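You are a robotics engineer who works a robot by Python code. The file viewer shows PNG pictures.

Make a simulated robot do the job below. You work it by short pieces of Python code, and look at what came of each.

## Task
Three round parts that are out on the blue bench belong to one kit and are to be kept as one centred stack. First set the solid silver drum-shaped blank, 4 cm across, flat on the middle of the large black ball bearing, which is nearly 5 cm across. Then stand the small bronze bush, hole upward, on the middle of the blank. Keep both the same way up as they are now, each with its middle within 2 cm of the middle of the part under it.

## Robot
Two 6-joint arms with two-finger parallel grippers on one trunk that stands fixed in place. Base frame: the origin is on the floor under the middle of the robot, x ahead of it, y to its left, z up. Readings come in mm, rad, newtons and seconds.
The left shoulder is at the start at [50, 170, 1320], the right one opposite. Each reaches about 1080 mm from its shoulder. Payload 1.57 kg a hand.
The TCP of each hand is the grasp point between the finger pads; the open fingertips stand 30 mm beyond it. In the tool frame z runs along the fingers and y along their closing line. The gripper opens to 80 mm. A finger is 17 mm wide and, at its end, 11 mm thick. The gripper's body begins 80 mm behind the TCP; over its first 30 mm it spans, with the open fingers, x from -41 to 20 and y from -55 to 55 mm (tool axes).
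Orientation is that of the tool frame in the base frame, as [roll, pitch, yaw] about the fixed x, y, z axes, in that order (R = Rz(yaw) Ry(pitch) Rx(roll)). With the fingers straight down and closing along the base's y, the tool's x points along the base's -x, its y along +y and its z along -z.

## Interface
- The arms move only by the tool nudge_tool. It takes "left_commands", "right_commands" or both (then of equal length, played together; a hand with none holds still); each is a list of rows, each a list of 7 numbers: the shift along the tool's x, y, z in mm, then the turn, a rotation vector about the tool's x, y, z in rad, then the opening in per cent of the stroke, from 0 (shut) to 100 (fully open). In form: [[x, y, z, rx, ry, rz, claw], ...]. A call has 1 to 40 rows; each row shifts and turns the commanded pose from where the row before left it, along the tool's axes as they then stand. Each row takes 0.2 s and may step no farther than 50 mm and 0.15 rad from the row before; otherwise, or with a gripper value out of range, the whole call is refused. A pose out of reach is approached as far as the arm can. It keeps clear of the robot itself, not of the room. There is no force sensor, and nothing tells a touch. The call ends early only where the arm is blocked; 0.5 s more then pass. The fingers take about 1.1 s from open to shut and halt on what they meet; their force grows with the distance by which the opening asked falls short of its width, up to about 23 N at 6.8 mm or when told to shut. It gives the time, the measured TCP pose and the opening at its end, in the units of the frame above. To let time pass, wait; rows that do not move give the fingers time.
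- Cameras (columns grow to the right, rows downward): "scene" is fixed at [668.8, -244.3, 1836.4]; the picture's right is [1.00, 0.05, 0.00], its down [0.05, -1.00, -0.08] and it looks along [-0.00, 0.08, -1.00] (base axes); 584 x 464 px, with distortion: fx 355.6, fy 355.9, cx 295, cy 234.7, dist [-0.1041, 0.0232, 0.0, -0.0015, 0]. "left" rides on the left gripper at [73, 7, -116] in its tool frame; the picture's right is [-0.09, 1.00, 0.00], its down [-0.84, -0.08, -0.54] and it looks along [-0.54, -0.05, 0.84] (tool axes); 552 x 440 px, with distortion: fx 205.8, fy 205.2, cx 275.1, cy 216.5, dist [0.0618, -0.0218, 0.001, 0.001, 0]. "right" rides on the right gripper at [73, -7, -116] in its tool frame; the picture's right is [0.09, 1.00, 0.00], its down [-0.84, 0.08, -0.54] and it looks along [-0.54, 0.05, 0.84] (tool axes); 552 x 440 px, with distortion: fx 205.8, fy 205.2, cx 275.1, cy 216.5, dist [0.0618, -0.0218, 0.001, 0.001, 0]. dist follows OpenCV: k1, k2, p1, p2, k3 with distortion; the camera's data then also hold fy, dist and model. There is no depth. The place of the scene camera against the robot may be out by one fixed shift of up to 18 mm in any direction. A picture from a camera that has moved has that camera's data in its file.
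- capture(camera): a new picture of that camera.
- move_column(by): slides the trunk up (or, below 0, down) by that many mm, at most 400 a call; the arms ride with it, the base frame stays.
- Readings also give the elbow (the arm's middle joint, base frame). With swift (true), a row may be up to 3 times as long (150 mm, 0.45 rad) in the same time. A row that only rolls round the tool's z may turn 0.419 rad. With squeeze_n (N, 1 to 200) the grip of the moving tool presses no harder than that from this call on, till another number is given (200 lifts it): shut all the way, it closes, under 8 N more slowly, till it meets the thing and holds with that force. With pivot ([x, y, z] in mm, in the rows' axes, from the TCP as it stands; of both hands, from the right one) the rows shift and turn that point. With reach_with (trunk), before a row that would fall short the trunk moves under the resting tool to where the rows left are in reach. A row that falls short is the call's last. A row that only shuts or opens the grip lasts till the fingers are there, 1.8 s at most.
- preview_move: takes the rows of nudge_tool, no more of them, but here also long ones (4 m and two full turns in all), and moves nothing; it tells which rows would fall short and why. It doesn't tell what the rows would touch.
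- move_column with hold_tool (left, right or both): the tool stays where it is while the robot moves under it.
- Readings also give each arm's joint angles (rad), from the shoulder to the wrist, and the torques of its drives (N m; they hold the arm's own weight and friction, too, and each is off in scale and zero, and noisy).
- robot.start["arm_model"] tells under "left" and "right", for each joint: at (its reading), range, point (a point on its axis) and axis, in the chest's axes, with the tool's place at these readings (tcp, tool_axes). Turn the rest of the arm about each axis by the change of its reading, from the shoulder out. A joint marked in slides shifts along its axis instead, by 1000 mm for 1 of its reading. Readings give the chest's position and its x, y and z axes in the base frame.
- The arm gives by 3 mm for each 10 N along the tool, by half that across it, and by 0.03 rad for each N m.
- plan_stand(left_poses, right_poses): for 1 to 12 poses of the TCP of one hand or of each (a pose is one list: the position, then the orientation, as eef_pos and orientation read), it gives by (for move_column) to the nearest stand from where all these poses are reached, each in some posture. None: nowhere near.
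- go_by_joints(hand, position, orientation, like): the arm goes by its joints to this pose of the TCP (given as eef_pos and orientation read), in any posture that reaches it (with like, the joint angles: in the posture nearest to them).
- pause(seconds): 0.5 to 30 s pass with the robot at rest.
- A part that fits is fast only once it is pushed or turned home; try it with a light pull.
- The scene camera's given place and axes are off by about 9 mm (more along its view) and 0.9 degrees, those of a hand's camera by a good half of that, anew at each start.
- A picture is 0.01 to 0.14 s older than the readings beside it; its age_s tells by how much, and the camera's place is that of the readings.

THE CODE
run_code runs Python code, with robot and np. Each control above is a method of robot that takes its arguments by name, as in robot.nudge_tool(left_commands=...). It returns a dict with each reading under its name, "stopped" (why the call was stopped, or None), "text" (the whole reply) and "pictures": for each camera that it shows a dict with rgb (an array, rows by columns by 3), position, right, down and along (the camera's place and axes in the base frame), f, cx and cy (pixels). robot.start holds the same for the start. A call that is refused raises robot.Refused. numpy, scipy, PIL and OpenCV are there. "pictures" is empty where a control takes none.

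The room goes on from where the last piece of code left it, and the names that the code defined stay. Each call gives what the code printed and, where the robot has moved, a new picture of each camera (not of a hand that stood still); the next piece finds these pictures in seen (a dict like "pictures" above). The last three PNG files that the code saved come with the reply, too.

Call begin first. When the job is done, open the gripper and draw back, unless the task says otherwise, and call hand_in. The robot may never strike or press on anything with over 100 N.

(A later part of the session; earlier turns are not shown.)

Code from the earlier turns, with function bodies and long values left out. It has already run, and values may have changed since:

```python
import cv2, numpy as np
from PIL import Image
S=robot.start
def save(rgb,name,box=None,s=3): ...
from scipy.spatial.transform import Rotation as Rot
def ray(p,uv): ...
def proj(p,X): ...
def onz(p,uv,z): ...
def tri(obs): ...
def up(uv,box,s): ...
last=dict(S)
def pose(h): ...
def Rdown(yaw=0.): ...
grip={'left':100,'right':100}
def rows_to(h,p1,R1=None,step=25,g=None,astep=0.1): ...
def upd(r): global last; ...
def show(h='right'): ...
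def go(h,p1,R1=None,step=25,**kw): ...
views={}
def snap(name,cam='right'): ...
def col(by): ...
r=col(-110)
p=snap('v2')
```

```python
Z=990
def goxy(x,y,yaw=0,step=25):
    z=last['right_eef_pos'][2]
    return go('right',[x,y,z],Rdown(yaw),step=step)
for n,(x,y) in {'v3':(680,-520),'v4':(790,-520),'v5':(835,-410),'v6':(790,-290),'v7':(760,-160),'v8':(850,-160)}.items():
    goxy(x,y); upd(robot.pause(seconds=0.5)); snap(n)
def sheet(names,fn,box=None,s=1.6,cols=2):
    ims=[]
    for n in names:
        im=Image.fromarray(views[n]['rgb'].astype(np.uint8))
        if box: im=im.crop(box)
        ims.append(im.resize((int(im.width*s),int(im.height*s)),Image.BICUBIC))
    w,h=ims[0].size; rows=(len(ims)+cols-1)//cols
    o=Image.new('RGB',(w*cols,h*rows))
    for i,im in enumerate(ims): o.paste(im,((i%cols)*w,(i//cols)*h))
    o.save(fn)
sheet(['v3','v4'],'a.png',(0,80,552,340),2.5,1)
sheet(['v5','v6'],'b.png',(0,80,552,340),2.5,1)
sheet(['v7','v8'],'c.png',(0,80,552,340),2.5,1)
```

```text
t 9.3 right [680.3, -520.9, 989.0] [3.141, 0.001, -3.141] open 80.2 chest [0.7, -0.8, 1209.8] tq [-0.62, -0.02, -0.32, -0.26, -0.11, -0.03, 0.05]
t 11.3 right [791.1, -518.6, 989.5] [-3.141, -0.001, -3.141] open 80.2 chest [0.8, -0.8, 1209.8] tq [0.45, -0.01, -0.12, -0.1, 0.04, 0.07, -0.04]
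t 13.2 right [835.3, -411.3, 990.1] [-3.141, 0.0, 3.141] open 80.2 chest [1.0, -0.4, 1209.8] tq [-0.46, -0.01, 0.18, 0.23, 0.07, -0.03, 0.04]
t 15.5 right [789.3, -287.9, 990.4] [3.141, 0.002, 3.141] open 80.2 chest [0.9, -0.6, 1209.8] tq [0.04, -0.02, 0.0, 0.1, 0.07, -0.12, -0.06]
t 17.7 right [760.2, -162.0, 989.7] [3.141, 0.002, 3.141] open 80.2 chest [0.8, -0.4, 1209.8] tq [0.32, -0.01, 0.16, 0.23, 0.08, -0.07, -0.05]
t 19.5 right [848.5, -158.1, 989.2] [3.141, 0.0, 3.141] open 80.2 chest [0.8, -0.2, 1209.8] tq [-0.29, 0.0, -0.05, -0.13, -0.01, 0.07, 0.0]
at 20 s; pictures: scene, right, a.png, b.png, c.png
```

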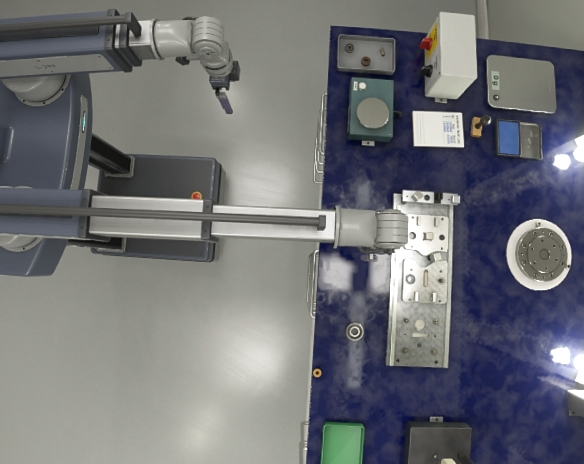

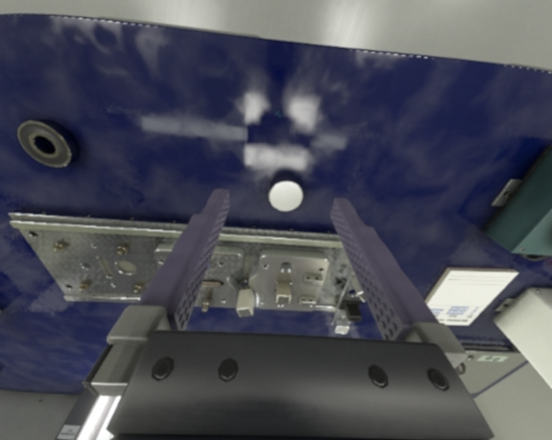

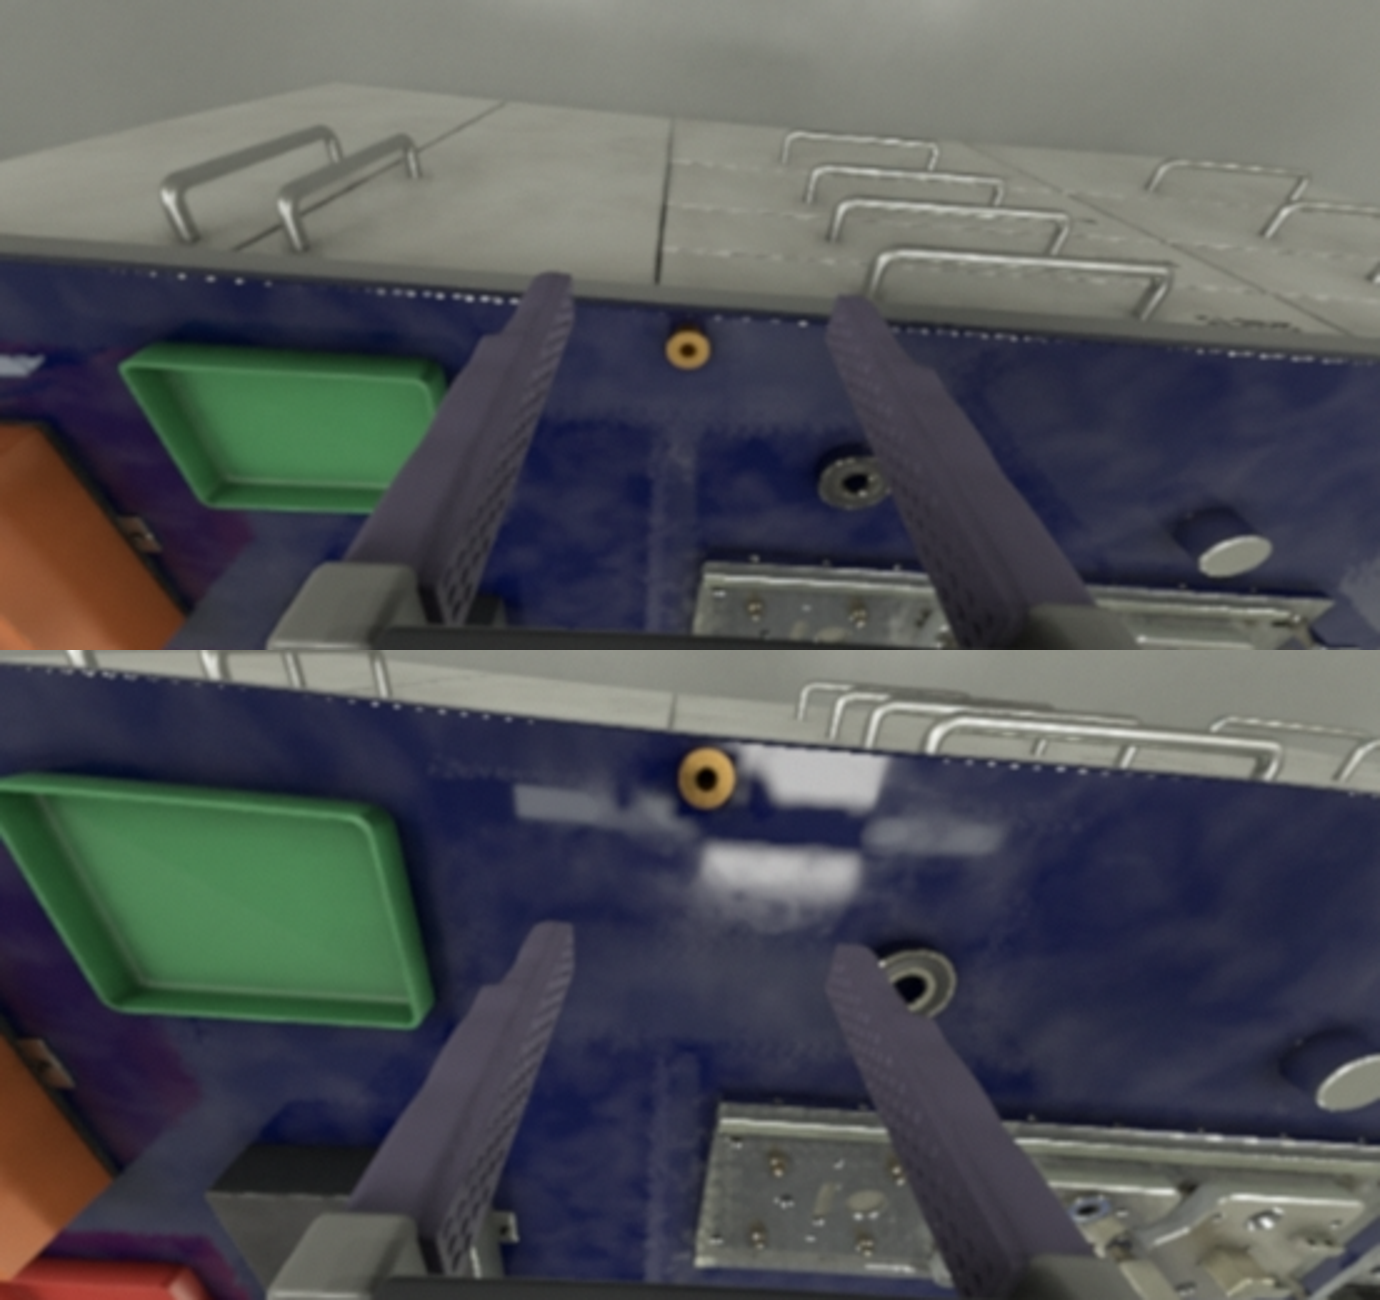

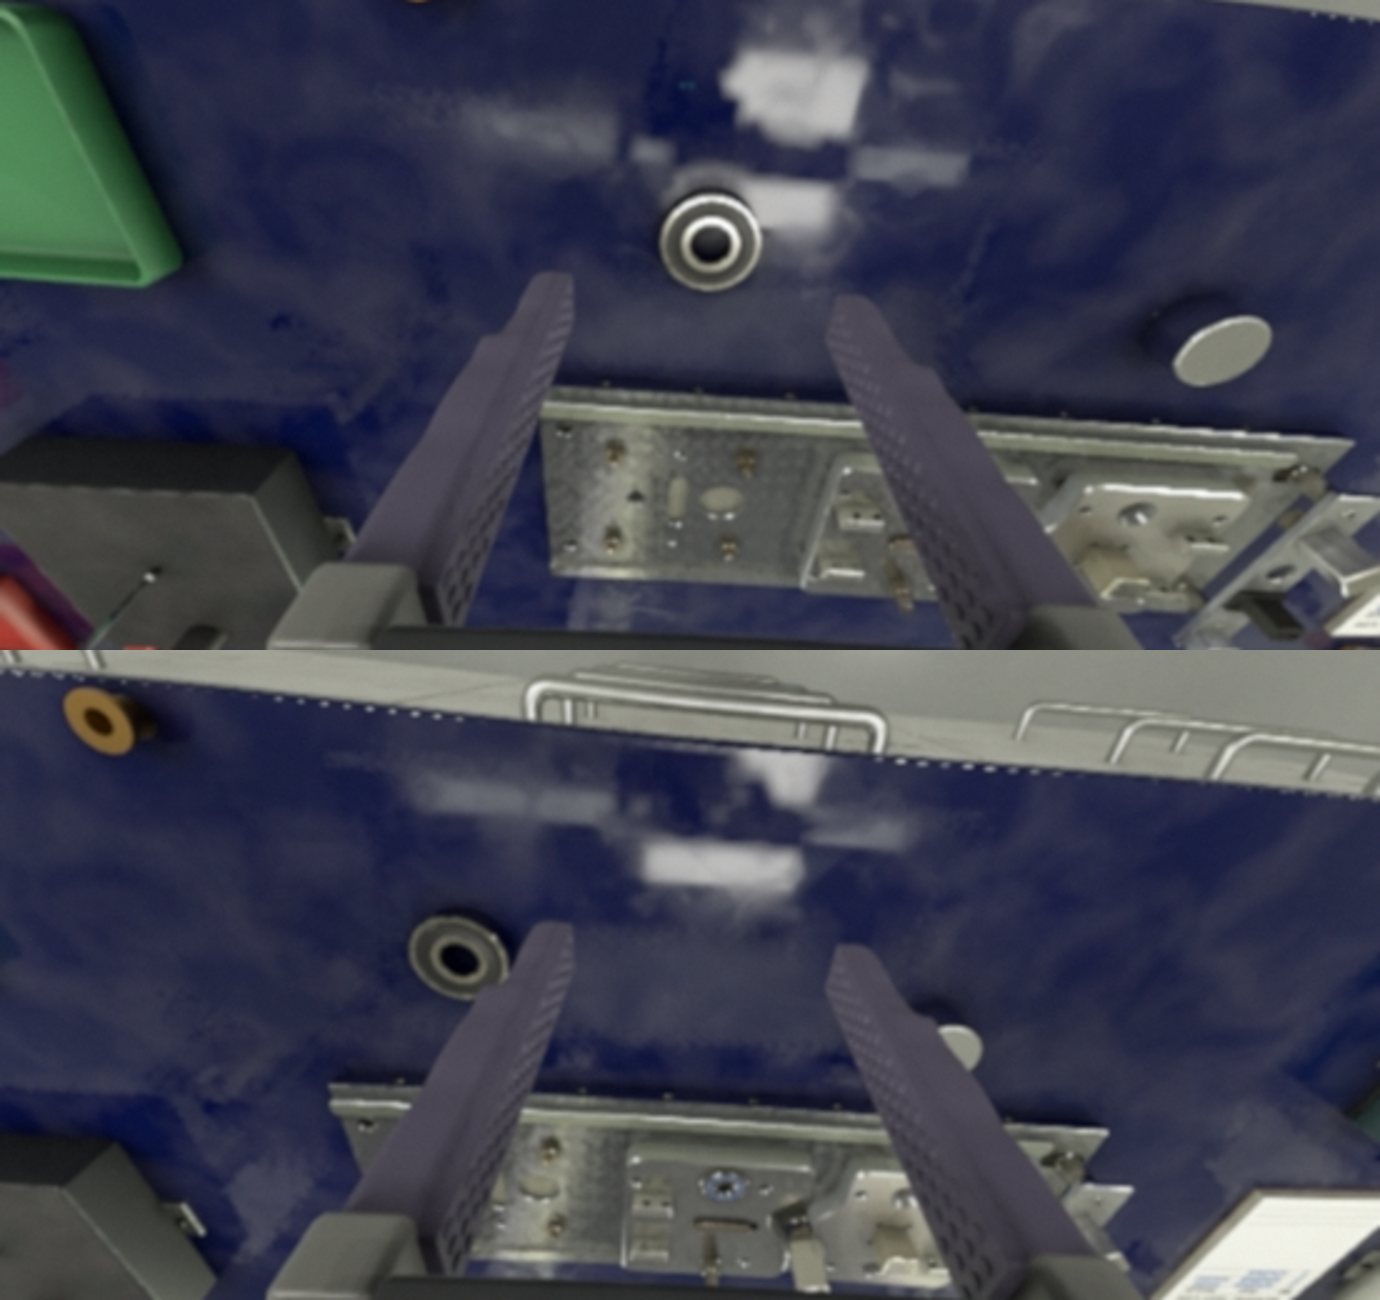

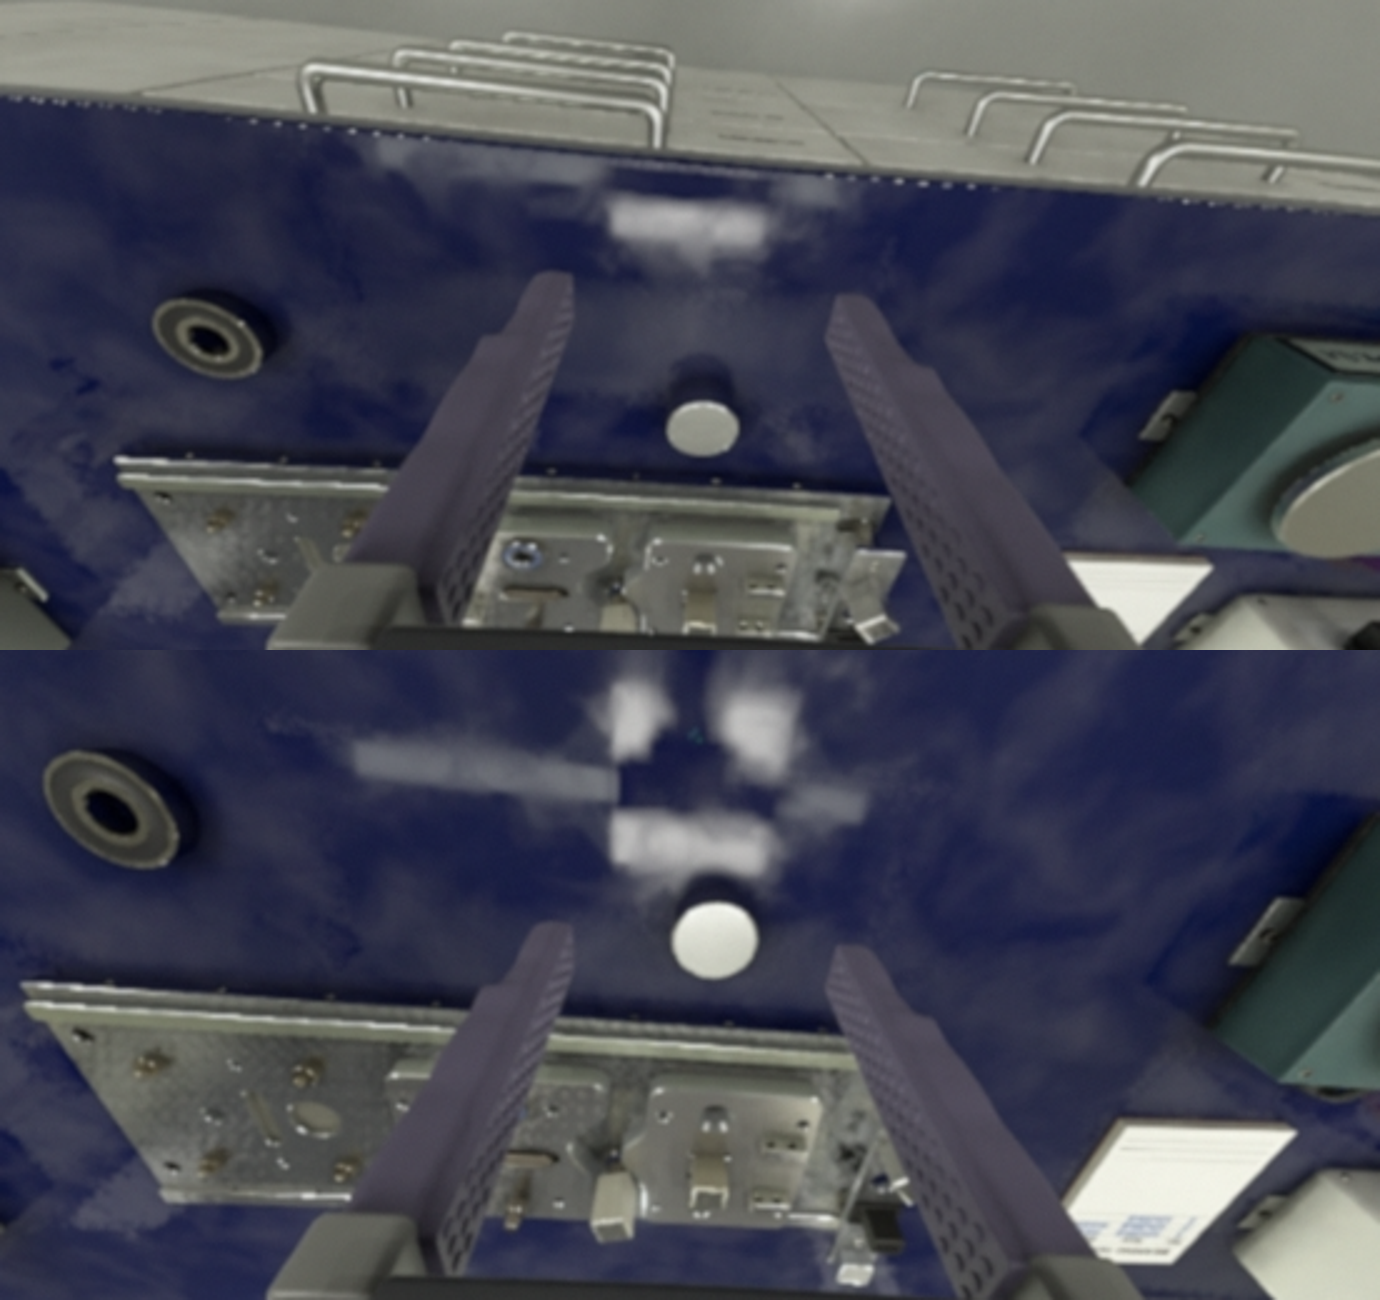

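```python
def U(uv,second=False): return up((uv[0],uv[1]-(650 if second else 0)),(0,80),2.5)
def F(uv): return up(uv,(0,0),2.5)
V=views
obs={'blank':[('v1',F((1067,596))),('v2',F((1180,711))),('v3',U((1235,556))),('v5',U((1223,350))),('v7',U((703,428))),('v8',U((714,940),1))],
'bear':[('v1',F((751,533))),('v2',F((771,630))),('v3',U((855,483))),('v5',U((711,243))),('v6',U((459,958),1)),('v7',U((208,339))),('v8',U((112,810),1))],
'bush':[('v1',F((599,401))),('v2',F((568,472))),('v3',U((688,350))),('v4',U((707,779),1)),('v6',U((99,721),1))]}
X={}
for k,o in obs.items():
    X[k],e=tri([(V[n],uv) for n,uv in o]); print(k,X[k].round(1),np.round(e,1))
print('blank d',np.linalg.norm(onz(V['v8'],U((671,940),1),X['blank'][2])-onz(V['v8'],U((758,940),1),X['blank'][2])))
print('bear d',np.linalg.norm(onz(V['v5'],U((660,243)),X['bear'][2])-onz(V['v5'],U((762,243)),X['bear'][2])))
print('bush d',np.linalg.norm(onz(V['v4'],U((678,779),1),X['bush'][2])-onz(V['v4'],U((736,779),1),X['bush'][2])))
def crops(lst,fn,half=32,s=8,cols=3):
    ims=[]
    for n,Xp in lst:
        p=views[n]; uv=proj(p,Xp)[0]; x0,y0=int(uv[0])-half,int(uv[1])-half
        im=Image.fromarray(p['rgb'].astype(np.uint8)).crop((x0,y0,x0+2*half,y0+2*half)).resize((2*half*s,2*half*s),Image.BICUBIC)
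        a=np.asarray(im)/255.; ims.append(Image.fromarray((255*a**0.65).astype(np.uint8))); print(n,'origin',x0,y0)
    w=2*half*s; o=Image.new('RGB',(w*cols,w*((len(ims)+cols-1)//cols)))
    for i,im in enumerate(ims): o.paste(im,((i%cols)*w,(i//cols)*w))
    o.save(fn)
crops([('v2',X['blank']),('v7',X['blank']),('v5',X['blank']),('v7',X['bear']),('v6',X['bush']),('v3',X['bush'])],'a.png')
```

```text
blank [ 885.6 -141.5  885. ] [1.5 1.3 1.2 0.8 1.5 1.8]
bear [ 853.9 -398.8  876.3] [0.5 1.9 1.7 0.5 0.3 1.4 1.3]
bush [ 759.  -514.5  879.4] [0.6 1.4 1.1 0.4 1.4]
blank d 41.73025496656905
bear d 48.22548159335368
bush d 23.746352014194
v2 origin 439 252
v7 origin 249 217
v5 origin 456 187
v7 origin 51 182
v6 origin 8 75
v3 origin 243 188
at 20 s; pictures: a.png
```

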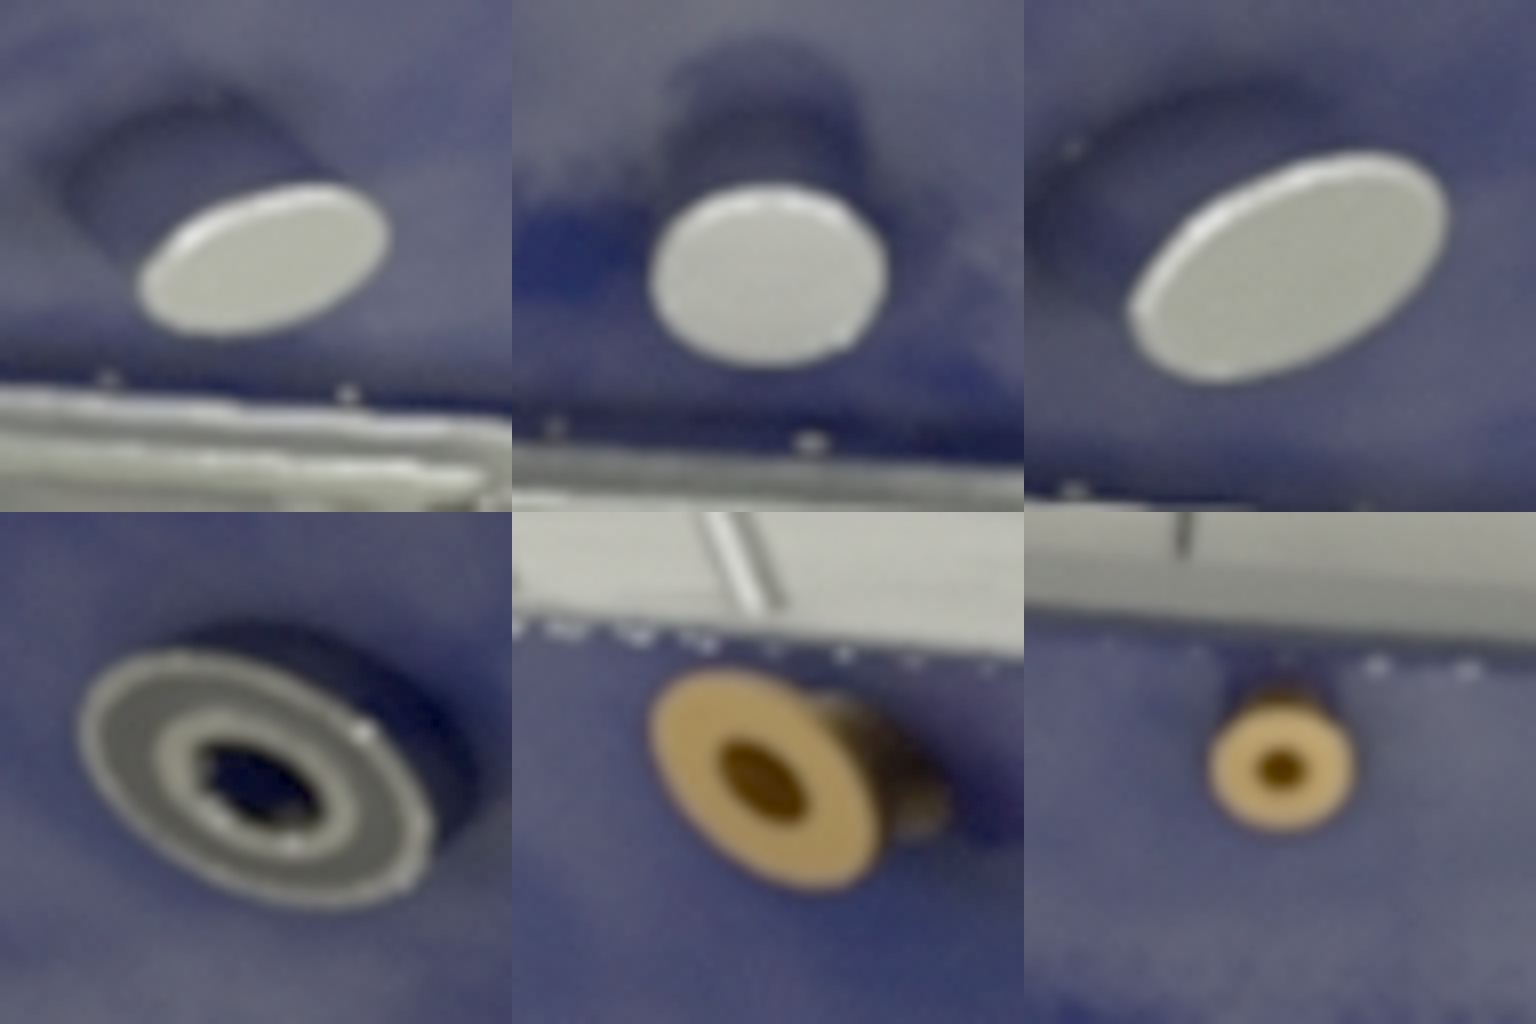

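```python
for n,(x,y,yaw) in {'y1':(850,-200,1.5),'y2':(840,-440,1.5),'y3':(820,-440,-1.3),'y4':(850,-330,-1.3),'y5':(860,-130,-1.3)}.items():
    goxy(x,y,yaw); upd(robot.pause(seconds=0.7)); snap(n); views[n]['tcp']=pose('right')
goxy(860,-142,0); upd(robot.pause(seconds=0.7)); snap('y6')
sheet(['y1','y2','y3','y4','y5','y6'],'a.png',(0,40,552,340),1.4,2)
```

```text
t 23.8 right [850.8, -202.5, 988.8] [3.137, 0.004, -1.64] open 80.2 chest [0.9, -0.3, 1209.8] tq [-0.07, -0.01, -0.35, -0.17, -0.03, 0.0, 0.05]
t 26.8 right [841.4, -440.3, 989.4] [-3.14, 0.001, -1.64] open 80.2 chest [0.9, -1.0, 1209.8] tq [-0.34, 0.0, 0.01, 0.09, -0.12, 0.05, -0.01]
t 33.5 right [819.3, -439.8, 990.4] [-3.138, -0.001, 1.837] open 80.2 chest [0.9, -0.7, 1209.8] tq [0.16, -0.01, -0.32, -0.27, 0.03, -0.06, 0.03]
t 35.8 right [849.5, -329.8, 989.4] [3.138, 0.004, 1.841] open 80.2 chest [0.9, -0.6, 1209.8] tq [0.31, -0.01, 0.13, 0.16, 0.1, -0.01, -0.04]
t 38.7 right [858.0, -127.0, 989.4] [-3.132, 0.004, 1.841] open 80.2 chest [1.9, 1.1, 1209.7] tq [-0.41, 0.0, 0.08, 0.14, 0.09, 0.05, 0.04]
t 42.4 right [860.4, -143.8, 989.6] [-3.14, 0.002, -3.137] open 80.2 chest [1.9, 0.8, 1209.7] tq [0.21, -0.01, -0.3, -0.25, -0.04, -0.07, -0.01]
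at 43 s; pictures: scene, right, a.png
```

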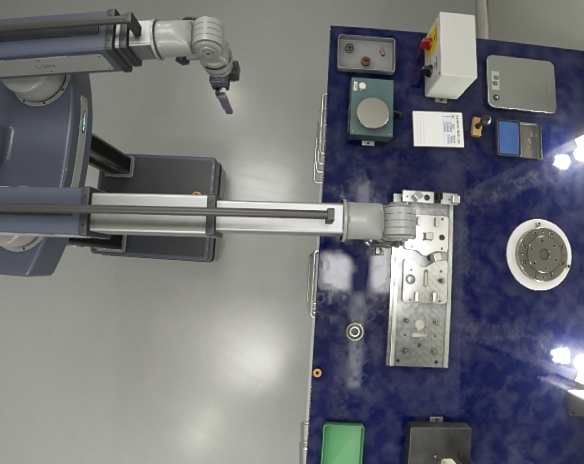

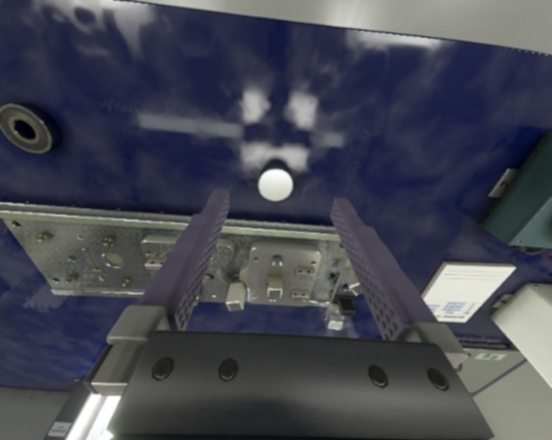

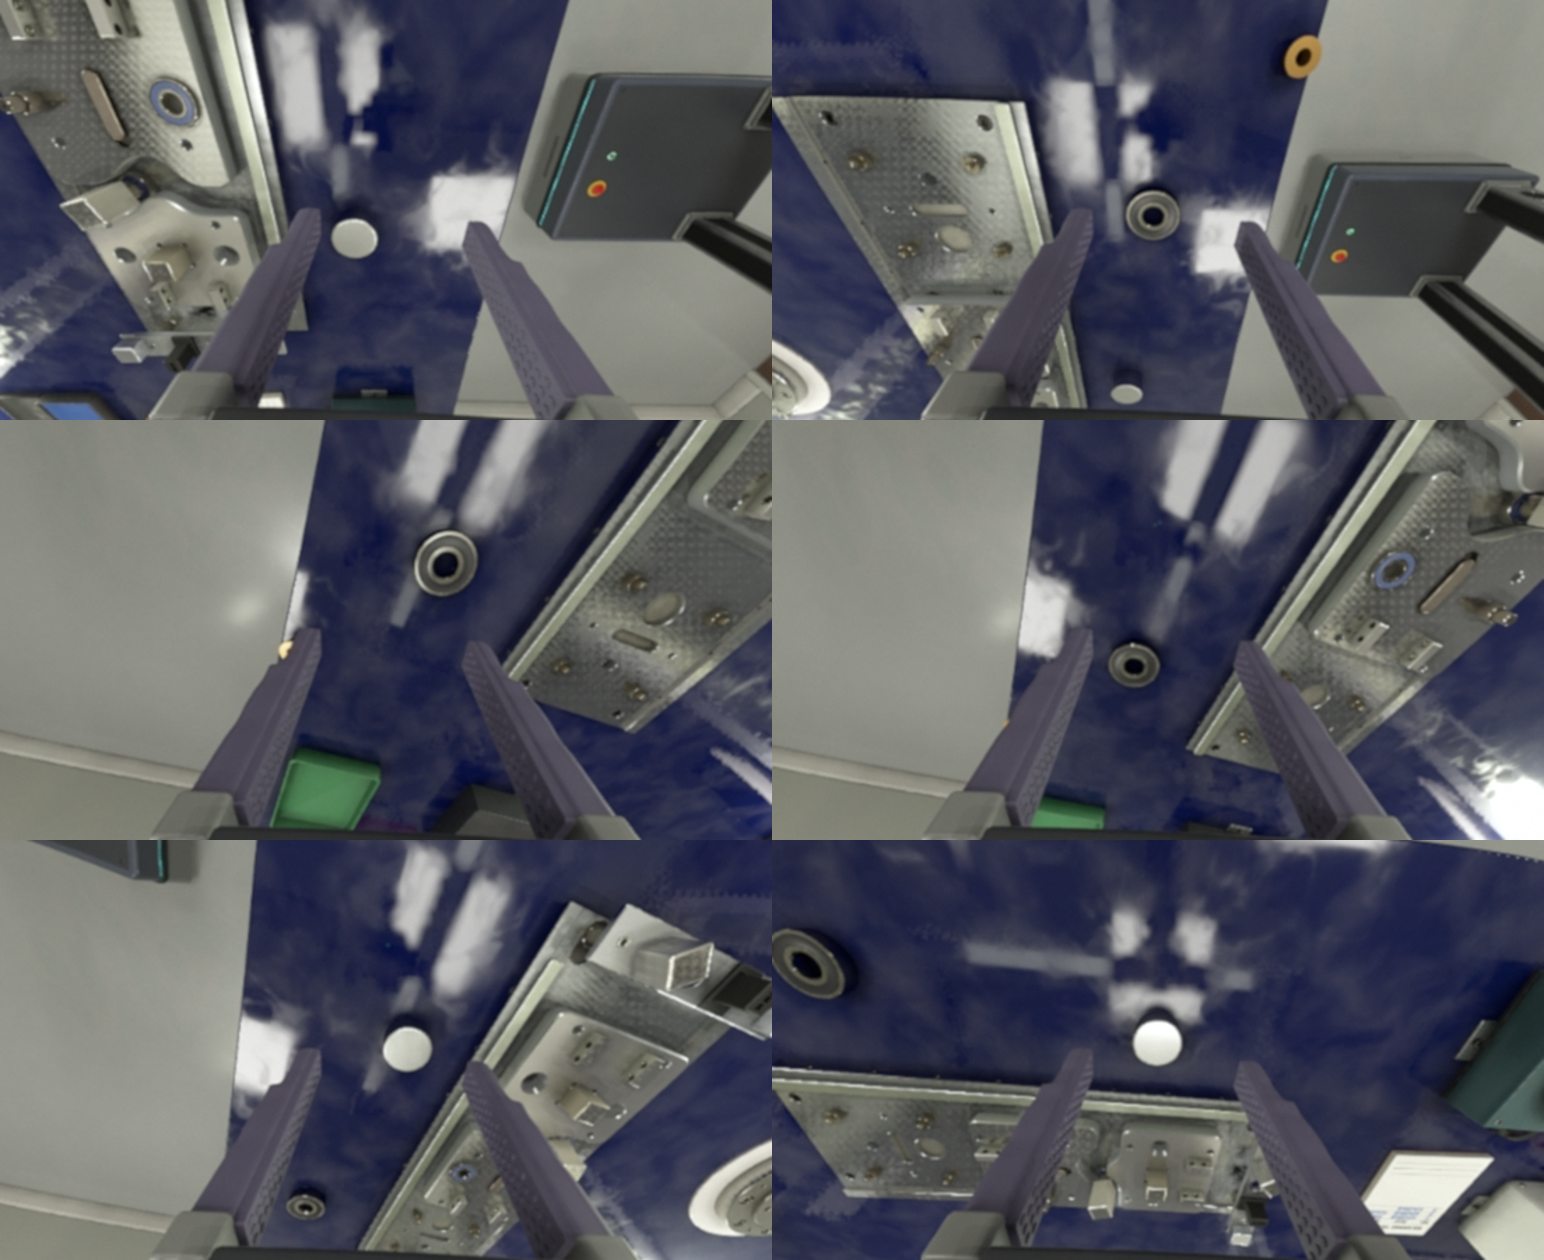

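```python
from scipy.optimize import least_squares
from scipy.ndimage import map_coordinates, gaussian_filter
def T(uv,i): return up((uv[0]-772*(i%2),uv[1]-420*(i//2)),(0,40),1.4)
obs['blank']+=[('y1',T((354,238),0)),('y2',T((1126,394),1)),('y5',T((407,1049),4)),('y6',T((1157,1043),5))]
obs['bear']+=[('y2',T((1153,215),1)),('y3',T((446,564),2)),('y4',T((1134,665),3)),('y5',T((305,1206),4))]
obs['bush']+=[('y2',T((1303,57),1))]
def corr(p,c):
    # c: dpos(3) and rotvec(3) in camera axes
    A=np.array([p['right'],p['down'],p['along']]).T
    q=dict(p); q['position']=p['position']+A@c[:3]
    B=A@Rot.from_rotvec(c[3:6]).as_matrix()
    q['right'],q['down'],q['along']=B.T
    return q
keys=['blank','bear','bush']
def res(v):
    r=[]
    for i,k in enumerate(keys):
        for n,uv in obs[k]: r+=list((proj(corr(V[n],v[:6]),v[6+3*i:9+3*i])[0]-uv)/0.6)
    return np.r_[r,v[:3]/3.5,v[3:6]/0.007]
v0=np.r_[np.zeros(6),X['blank'],X['bear'],X['bush']]
s=least_squares(res,v0,x_scale=np.r_[1,1,1,.003,.003,.003,np.ones(9)])
print(s.x[:6].round(4),s.x[6:].reshape(3,3).round(1),np.std(s.fun))
print(np.sqrt(np.diag(np.linalg.inv(s.jac.T@s.jac))).round(3))
C=s.x[:6].copy(); X={k:s.x[6+3*i:9+3*i].copy() for i,k in enumerate(keys)}
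Rr={'blank':20,'bear':23.5,'bush':11.7}
def circ(c,r,n=48):
    t=np.linspace(0,2*np.pi,n,endpoint=False); return np.array(c)+np.c_[r*np.cos(t),r*np.sin(t),0*t]
def edges(p,c,r,w=3.0,n=48):
    g=gaussian_filter(p['rgb'].astype(float)[...,:2].mean(2),0.5)
    uv=proj(p,circ(c,r,n)); tg=np.roll(uv,-1,0)-np.roll(uv,1,0); nr=np.c_[tg[:,1],-tg[:,0]]; nr/=np.linalg.norm(nr,axis=1)[:,None]
    if np.sum(nr*(uv-uv.mean(0)))<0: nr=-nr
    ts=np.arange(-w,w+.01,.1); out=[]
    for u,m in zip(uv,nr):
        pts=u+ts[:,None]*m
        f=lambda d: map_coordinates(g,(pts+d*m)[:,::-1].T,order=3,mode='nearest')
        pass
    allp=uv[:,None,:]+ts[None,:,None]*nr[:,None,:]
    f=lambda d: map_coordinates(g,(allp+d*nr[:,None,:]).reshape(-1,2)[:,::-1].T,order=3,mode='nearest').reshape(n,-1)
    gr=f(-.5)-f(.5); j=gr.argmax(1); ok=(gr.max(1)>6)&(j>0)&(j<len(ts)-1)
    return allp[np.arange(n),j][ok]
E={k:[(n,edges(corr(V[n],C),X[k],Rr[k])) for n,_ in obs[k] if (k,n) not in [('bush','v2'),('bear','v3'),('bear','v6')]] for k in keys}
def rays(p,uv):
    K=np.array([[p['f'],0,p['cx']],[0,p.get('fy',p['f']),p['cy']],[0,0,1.]])
    n=cv2.undistortPointsIter(np.array(uv,float)[:,None,:],K,np.array(p['dist'],float),None,None,(3,50,1e-9))[:,0]
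    return np.c_[n,np.ones(len(n))]@np.array([p['right'],p['down'],p['along']])
def cres(p,e,c,r):
    d=rays(p,e); t=(c[2]-p['position'][2])/d[:,2]; Q=p['position']+d*t[:,None]
    return (np.linalg.norm(Q[:,:2]-c[:2],axis=1)-r)*205/t
def res2(v):
    r=[]
    for i,k in enumerate(keys):
        for n,e in E[k]: r+=list(cres(corr(V[n],v[:6]),e,v[6+4*i:9+4*i],v[9+4*i])/2.)
    return np.r_[r,v[:3]/3.5,v[3:6]/0.007]
v0=np.r_[C,X['blank'],20,X['bear'],23.5,X['bush'],11.7]
s2=least_squares(res2,v0,x_scale=np.r_[1,1,1,.003,.003,.003,np.ones(12)],loss='soft_l1')
print(s2.x[:6].round(4));print(s2.x[6:].reshape(3,4).round(1),np.std(s2.fun)*2)
p=V['y6']; A=np.array([p['right'],p['down'],p['along']]).T; print('offset base',A@s2.x[:3], A@C[:3])
save(V['y6']['rgb'],'a.png',(180,160,400,280),7)
```

```text
[-5.0467e+00 -4.6826e+00 -2.8971e+00 -4.8000e-03  2.2000e-03  5.8000e-03] [[ 882.1 -146.9  887.8]
 [ 849.5 -403.3  876.7]
 [ 754.6 -519.   879.8]] 0.7555119584615271
[5.800e-01 1.961e+00 2.948e+00 2.000e-03 2.000e-03 1.000e-03 3.890e-01
 3.810e-01 3.561e+00 3.280e-01 3.150e-01 3.553e+00 3.670e-01 3.580e-01
 3.559e+00]
[-5.2765e+00 -6.8469e+00 -1.8490e+00 -6.7000e-03  3.2000e-03  6.7000e-03]
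[[ 882.1 -146.8  886.3   20.6]
 [ 849.4 -403.3  875.2   24. ]
 [ 754.2 -519.6  877.2   11.4]] 0.6882168276395668
offset base [-6.21163675 -5.9041007  -2.16648753] [-4.9936723  -5.55309023 -0.11005998]
at 43 s; pictures: a.png
```

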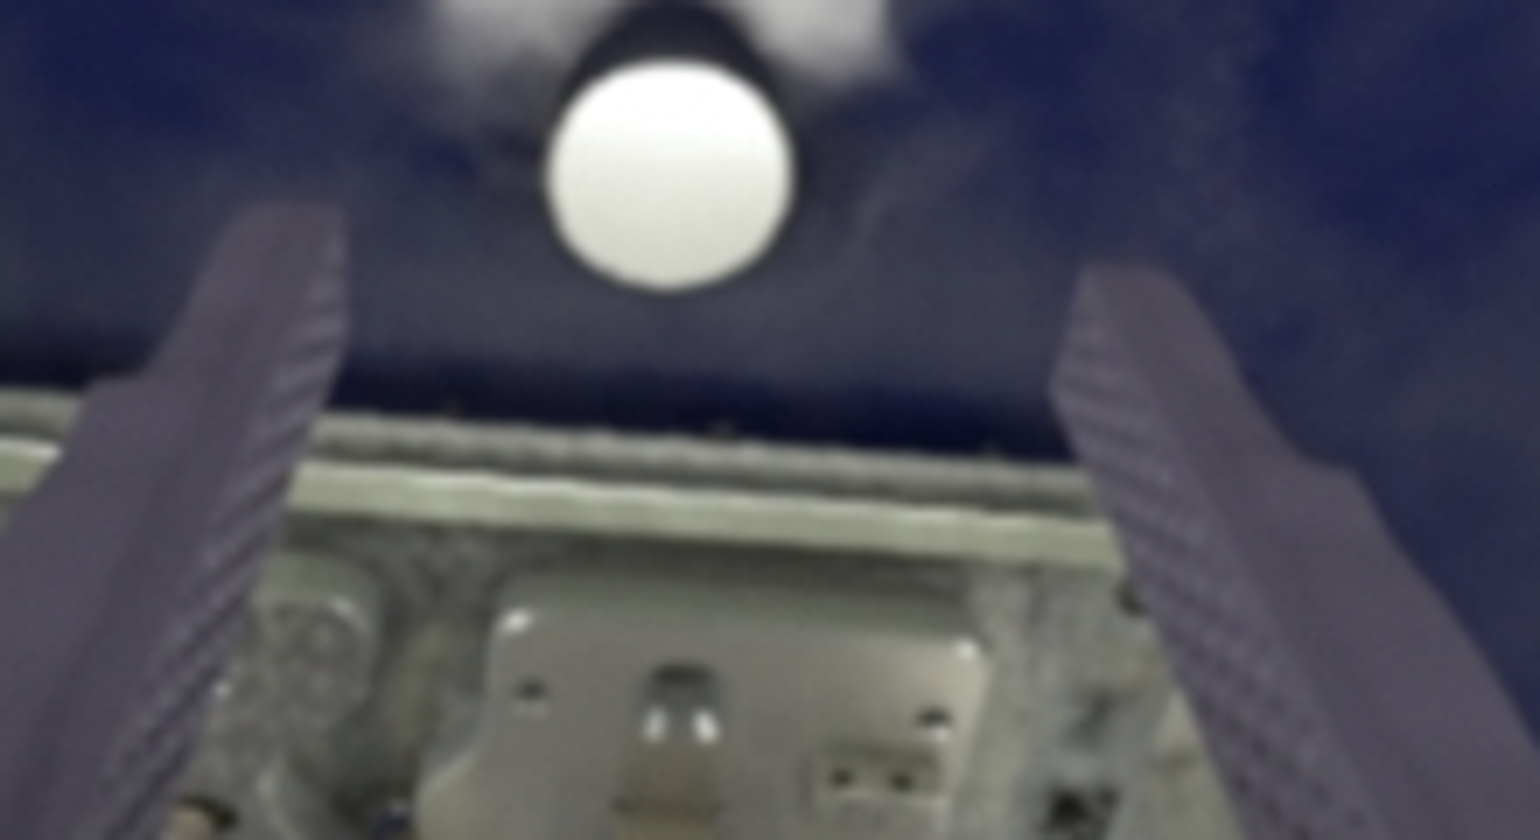

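```python
C=s2.x[:6].copy(); X={k:s2.x[6+4*i:9+4*i].copy() for i,k in enumerate(keys)}
p0,R0=pose('right')
for c in (np.zeros(6),C):
    q=corr(V['y6'],c)
    pts=[R0.inv().apply(onz(q,up(uv,(180,160),7),p0[2]-30)-p0) for uv in [(343,205),(349,325),(1085,265),(1050,388)]]
    print(np.round(pts,1))
# bench edge points (top of front edge) and overlay of cylinders
from PIL import ImageDraw
def overlay(lst,fn,half=32,s=8,cols=3):
    ims=[]
    for n,Xp,cs in lst:
        p=corr(views[n],C); uv=proj(p,Xp)[0]; x0,y0=int(uv[0])-half,int(uv[1])-half
        im=Image.fromarray(p['rgb'].astype(np.uint8)).crop((x0,y0,x0+2*half,y0+2*half)).resize((2*half*s,2*half*s),Image.BICUBIC)
        a=np.asarray(im)/255.; im=Image.fromarray((255*a**0.65).astype(np.uint8)); d=ImageDraw.Draw(im)
        for (c,r),cl in zip(cs,['red','lime','yellow','cyan','magenta','white']):
            for u in proj(p,circ(c,r,36)):
                a,b=(u[0]-x0+.5)*s-.5,(u[1]-y0+.5)*s-.5; d.ellipse((a-1.2,b-1.2,a+1.2,b+1.2),fill=cl)
        ims.append(im)
    w=2*half*s; o=Image.new('RGB',(w*cols,w*((len(ims)+cols-1)//cols)))
    for i,im in enumerate(ims): o.paste(im,((i%cols)*w,(i//cols)*w))
    o.save(fn)
def cyl(k,r,zs,r0=None): return [(X[k],r0 or r)]+[([X[k][0],X[k][1],z],r) for z in zs]
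overlay([(n,X['blank']-[0,0,10],cyl('blank',20,[861,856])) for n in ('v2','v3','v8')]+[(n,X['bear'],cyl('bear',23.5,[861,856])) for n in ('v7','v8')]+[('v6',X['bush'],cyl('bush',7,[861,856],11))],'a.png')
```

```text
[[ -0.9 -37.3  30.1]
 [-16.5 -37.   30.2]
 [ -0.5  47.2  29.8]
 [-17.4  47.3  29.9]]
[[  5.5 -42.   30.1]
 [ -9.9 -41.9  30.2]
 [  5.3  41.6  29.8]
 [-11.5  41.6  29.9]]
at 43 s; pictures: a.png
```

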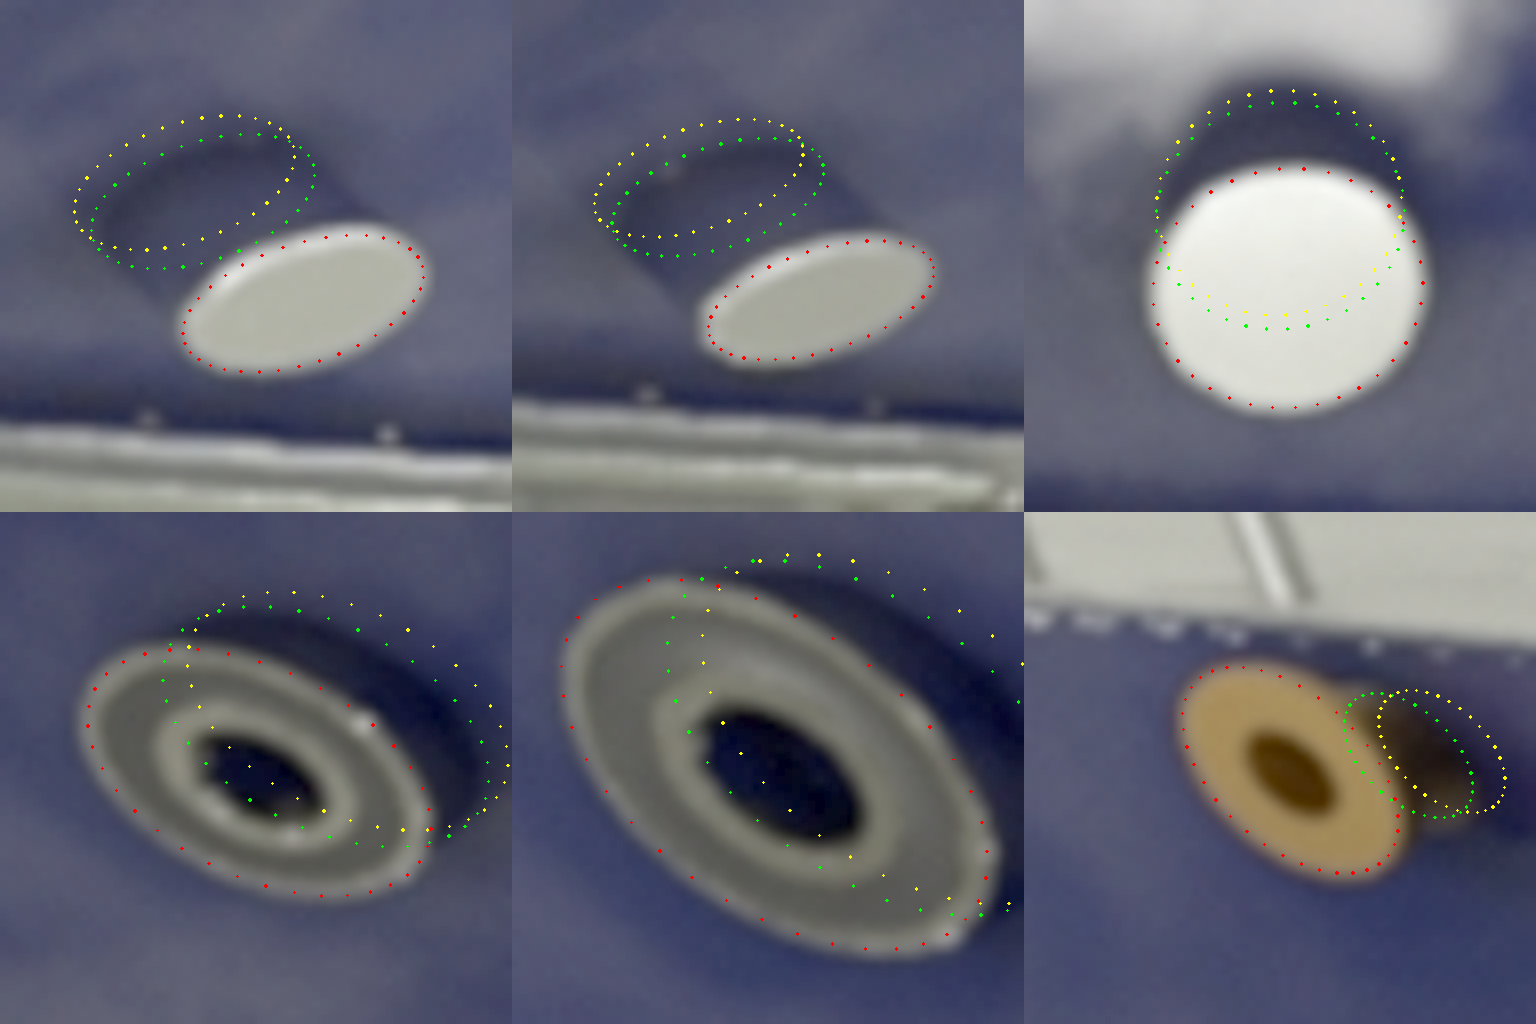

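```python
WZ=last['right_eef_pos'][2]+220
def tilt(x,y,rv):
    R=Rot.from_rotvec(rv)*Rdown(0)
    # move with the wrist at constant height
    p0,R0=pose('right'); w0=p0-220*R0.apply([0,0,1]); w1=np.array([x,y,w0[2]])
    d=(R0.inv()*R).as_rotvec(); n=int(max(2,np.ceil(np.linalg.norm(d)/0.06),np.ceil(np.linalg.norm(w1-w0)/15)))
    rows=[];pc,Rc=p0,R0
    for i in range(1,n+1):
        Rn=R0*Rot.from_rotvec(d*i/n); pn=w0+(w1-w0)*i/n+220*Rn.apply([0,0,1])
        rows.append([*map(float,Rc.inv().apply(pn-pc)),*map(float,d/n),grip['right']]); pc,Rc=pn,Rn
    upd(robot.nudge_tool(right_commands=rows)); show()
goxy(830,-270,0)
for n,(x,y,rv) in {'t1':(840,-300,[0.55,0,0]),'t2':(820,-270,[-0.55,0,0]),'t3':(690,-330,[0,-0.5,0]),'t4':(860,-430,[0,0.4,0])}.items():
    tilt(x,y,rv); upd(robot.pause(seconds=0.7)); snap(n)
tilt(830,-270,[0,0,0])
overlay([('t1',X['blank'],cyl('blank',20,[861])),('t2',X['bear'],cyl('bear',23.5,[861])),('t2',X['bush'],cyl('bush',11,[])),('t3',X['bear'],cyl('bear',23.5,[861])),('t3',X['blank'],cyl('blank',20,[861])),('t4',X['bush'],cyl('bush',11,[]))],'a.png')
sheet(['t1','t2','t3','t4'],'b.png',(0,0,552,340),1.4,2)
```

```text
t 44.7 right [831.2, -270.3, 988.5] [-3.141, 0.003, -3.139] open 80.2 chest [-0.2, -0.7, 1210.9] tq [-0.62, -0.02, 0.12, 0.34, -0.1, -0.04, 0.02]
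t 47.1 right [841.2, -186.4, 1021.3] [2.589, -0.002, 3.138] open 80.2 chest [-0.2, -0.6, 1210.9] tq [-0.33, -0.02, 0.08, -0.32, 0.6, -0.19, 0.03]
t 52.0 right [819.5, -383.9, 1022.0] [-2.597, 0.003, -3.136] open 80.2 chest [-0.2, -0.5, 1210.9] tq [0.11, -0.01, 0.2, 0.26, -0.62, 0.06, -0.02]
t 55.7 right [795.0, -331.6, 1016.0] [-3.133, 0.497, -3.139] open 80.2 chest [-0.4, -0.6, 1210.9] tq [-0.67, -0.02, 0.5, 0.46, 0.17, 0.34, -0.02]
t 59.9 right [774.2, -429.2, 1006.1] [3.139, -0.396, 3.14] open 80.2 chest [-0.1, -0.8, 1210.9] tq [-0.53, -0.01, 0.35, 0.36, -0.22, -0.4, 0.05]
t 63.3 right [829.8, -268.9, 989.4] [3.139, -0.001, 3.141] open 80.2 chest [-0.2, -0.5, 1210.9] tq [0.08, 0.0, 0.31, 0.34, 0.08, 0.03, -0.03]
at 63 s; pictures: scene, right, a.png, b.png
```

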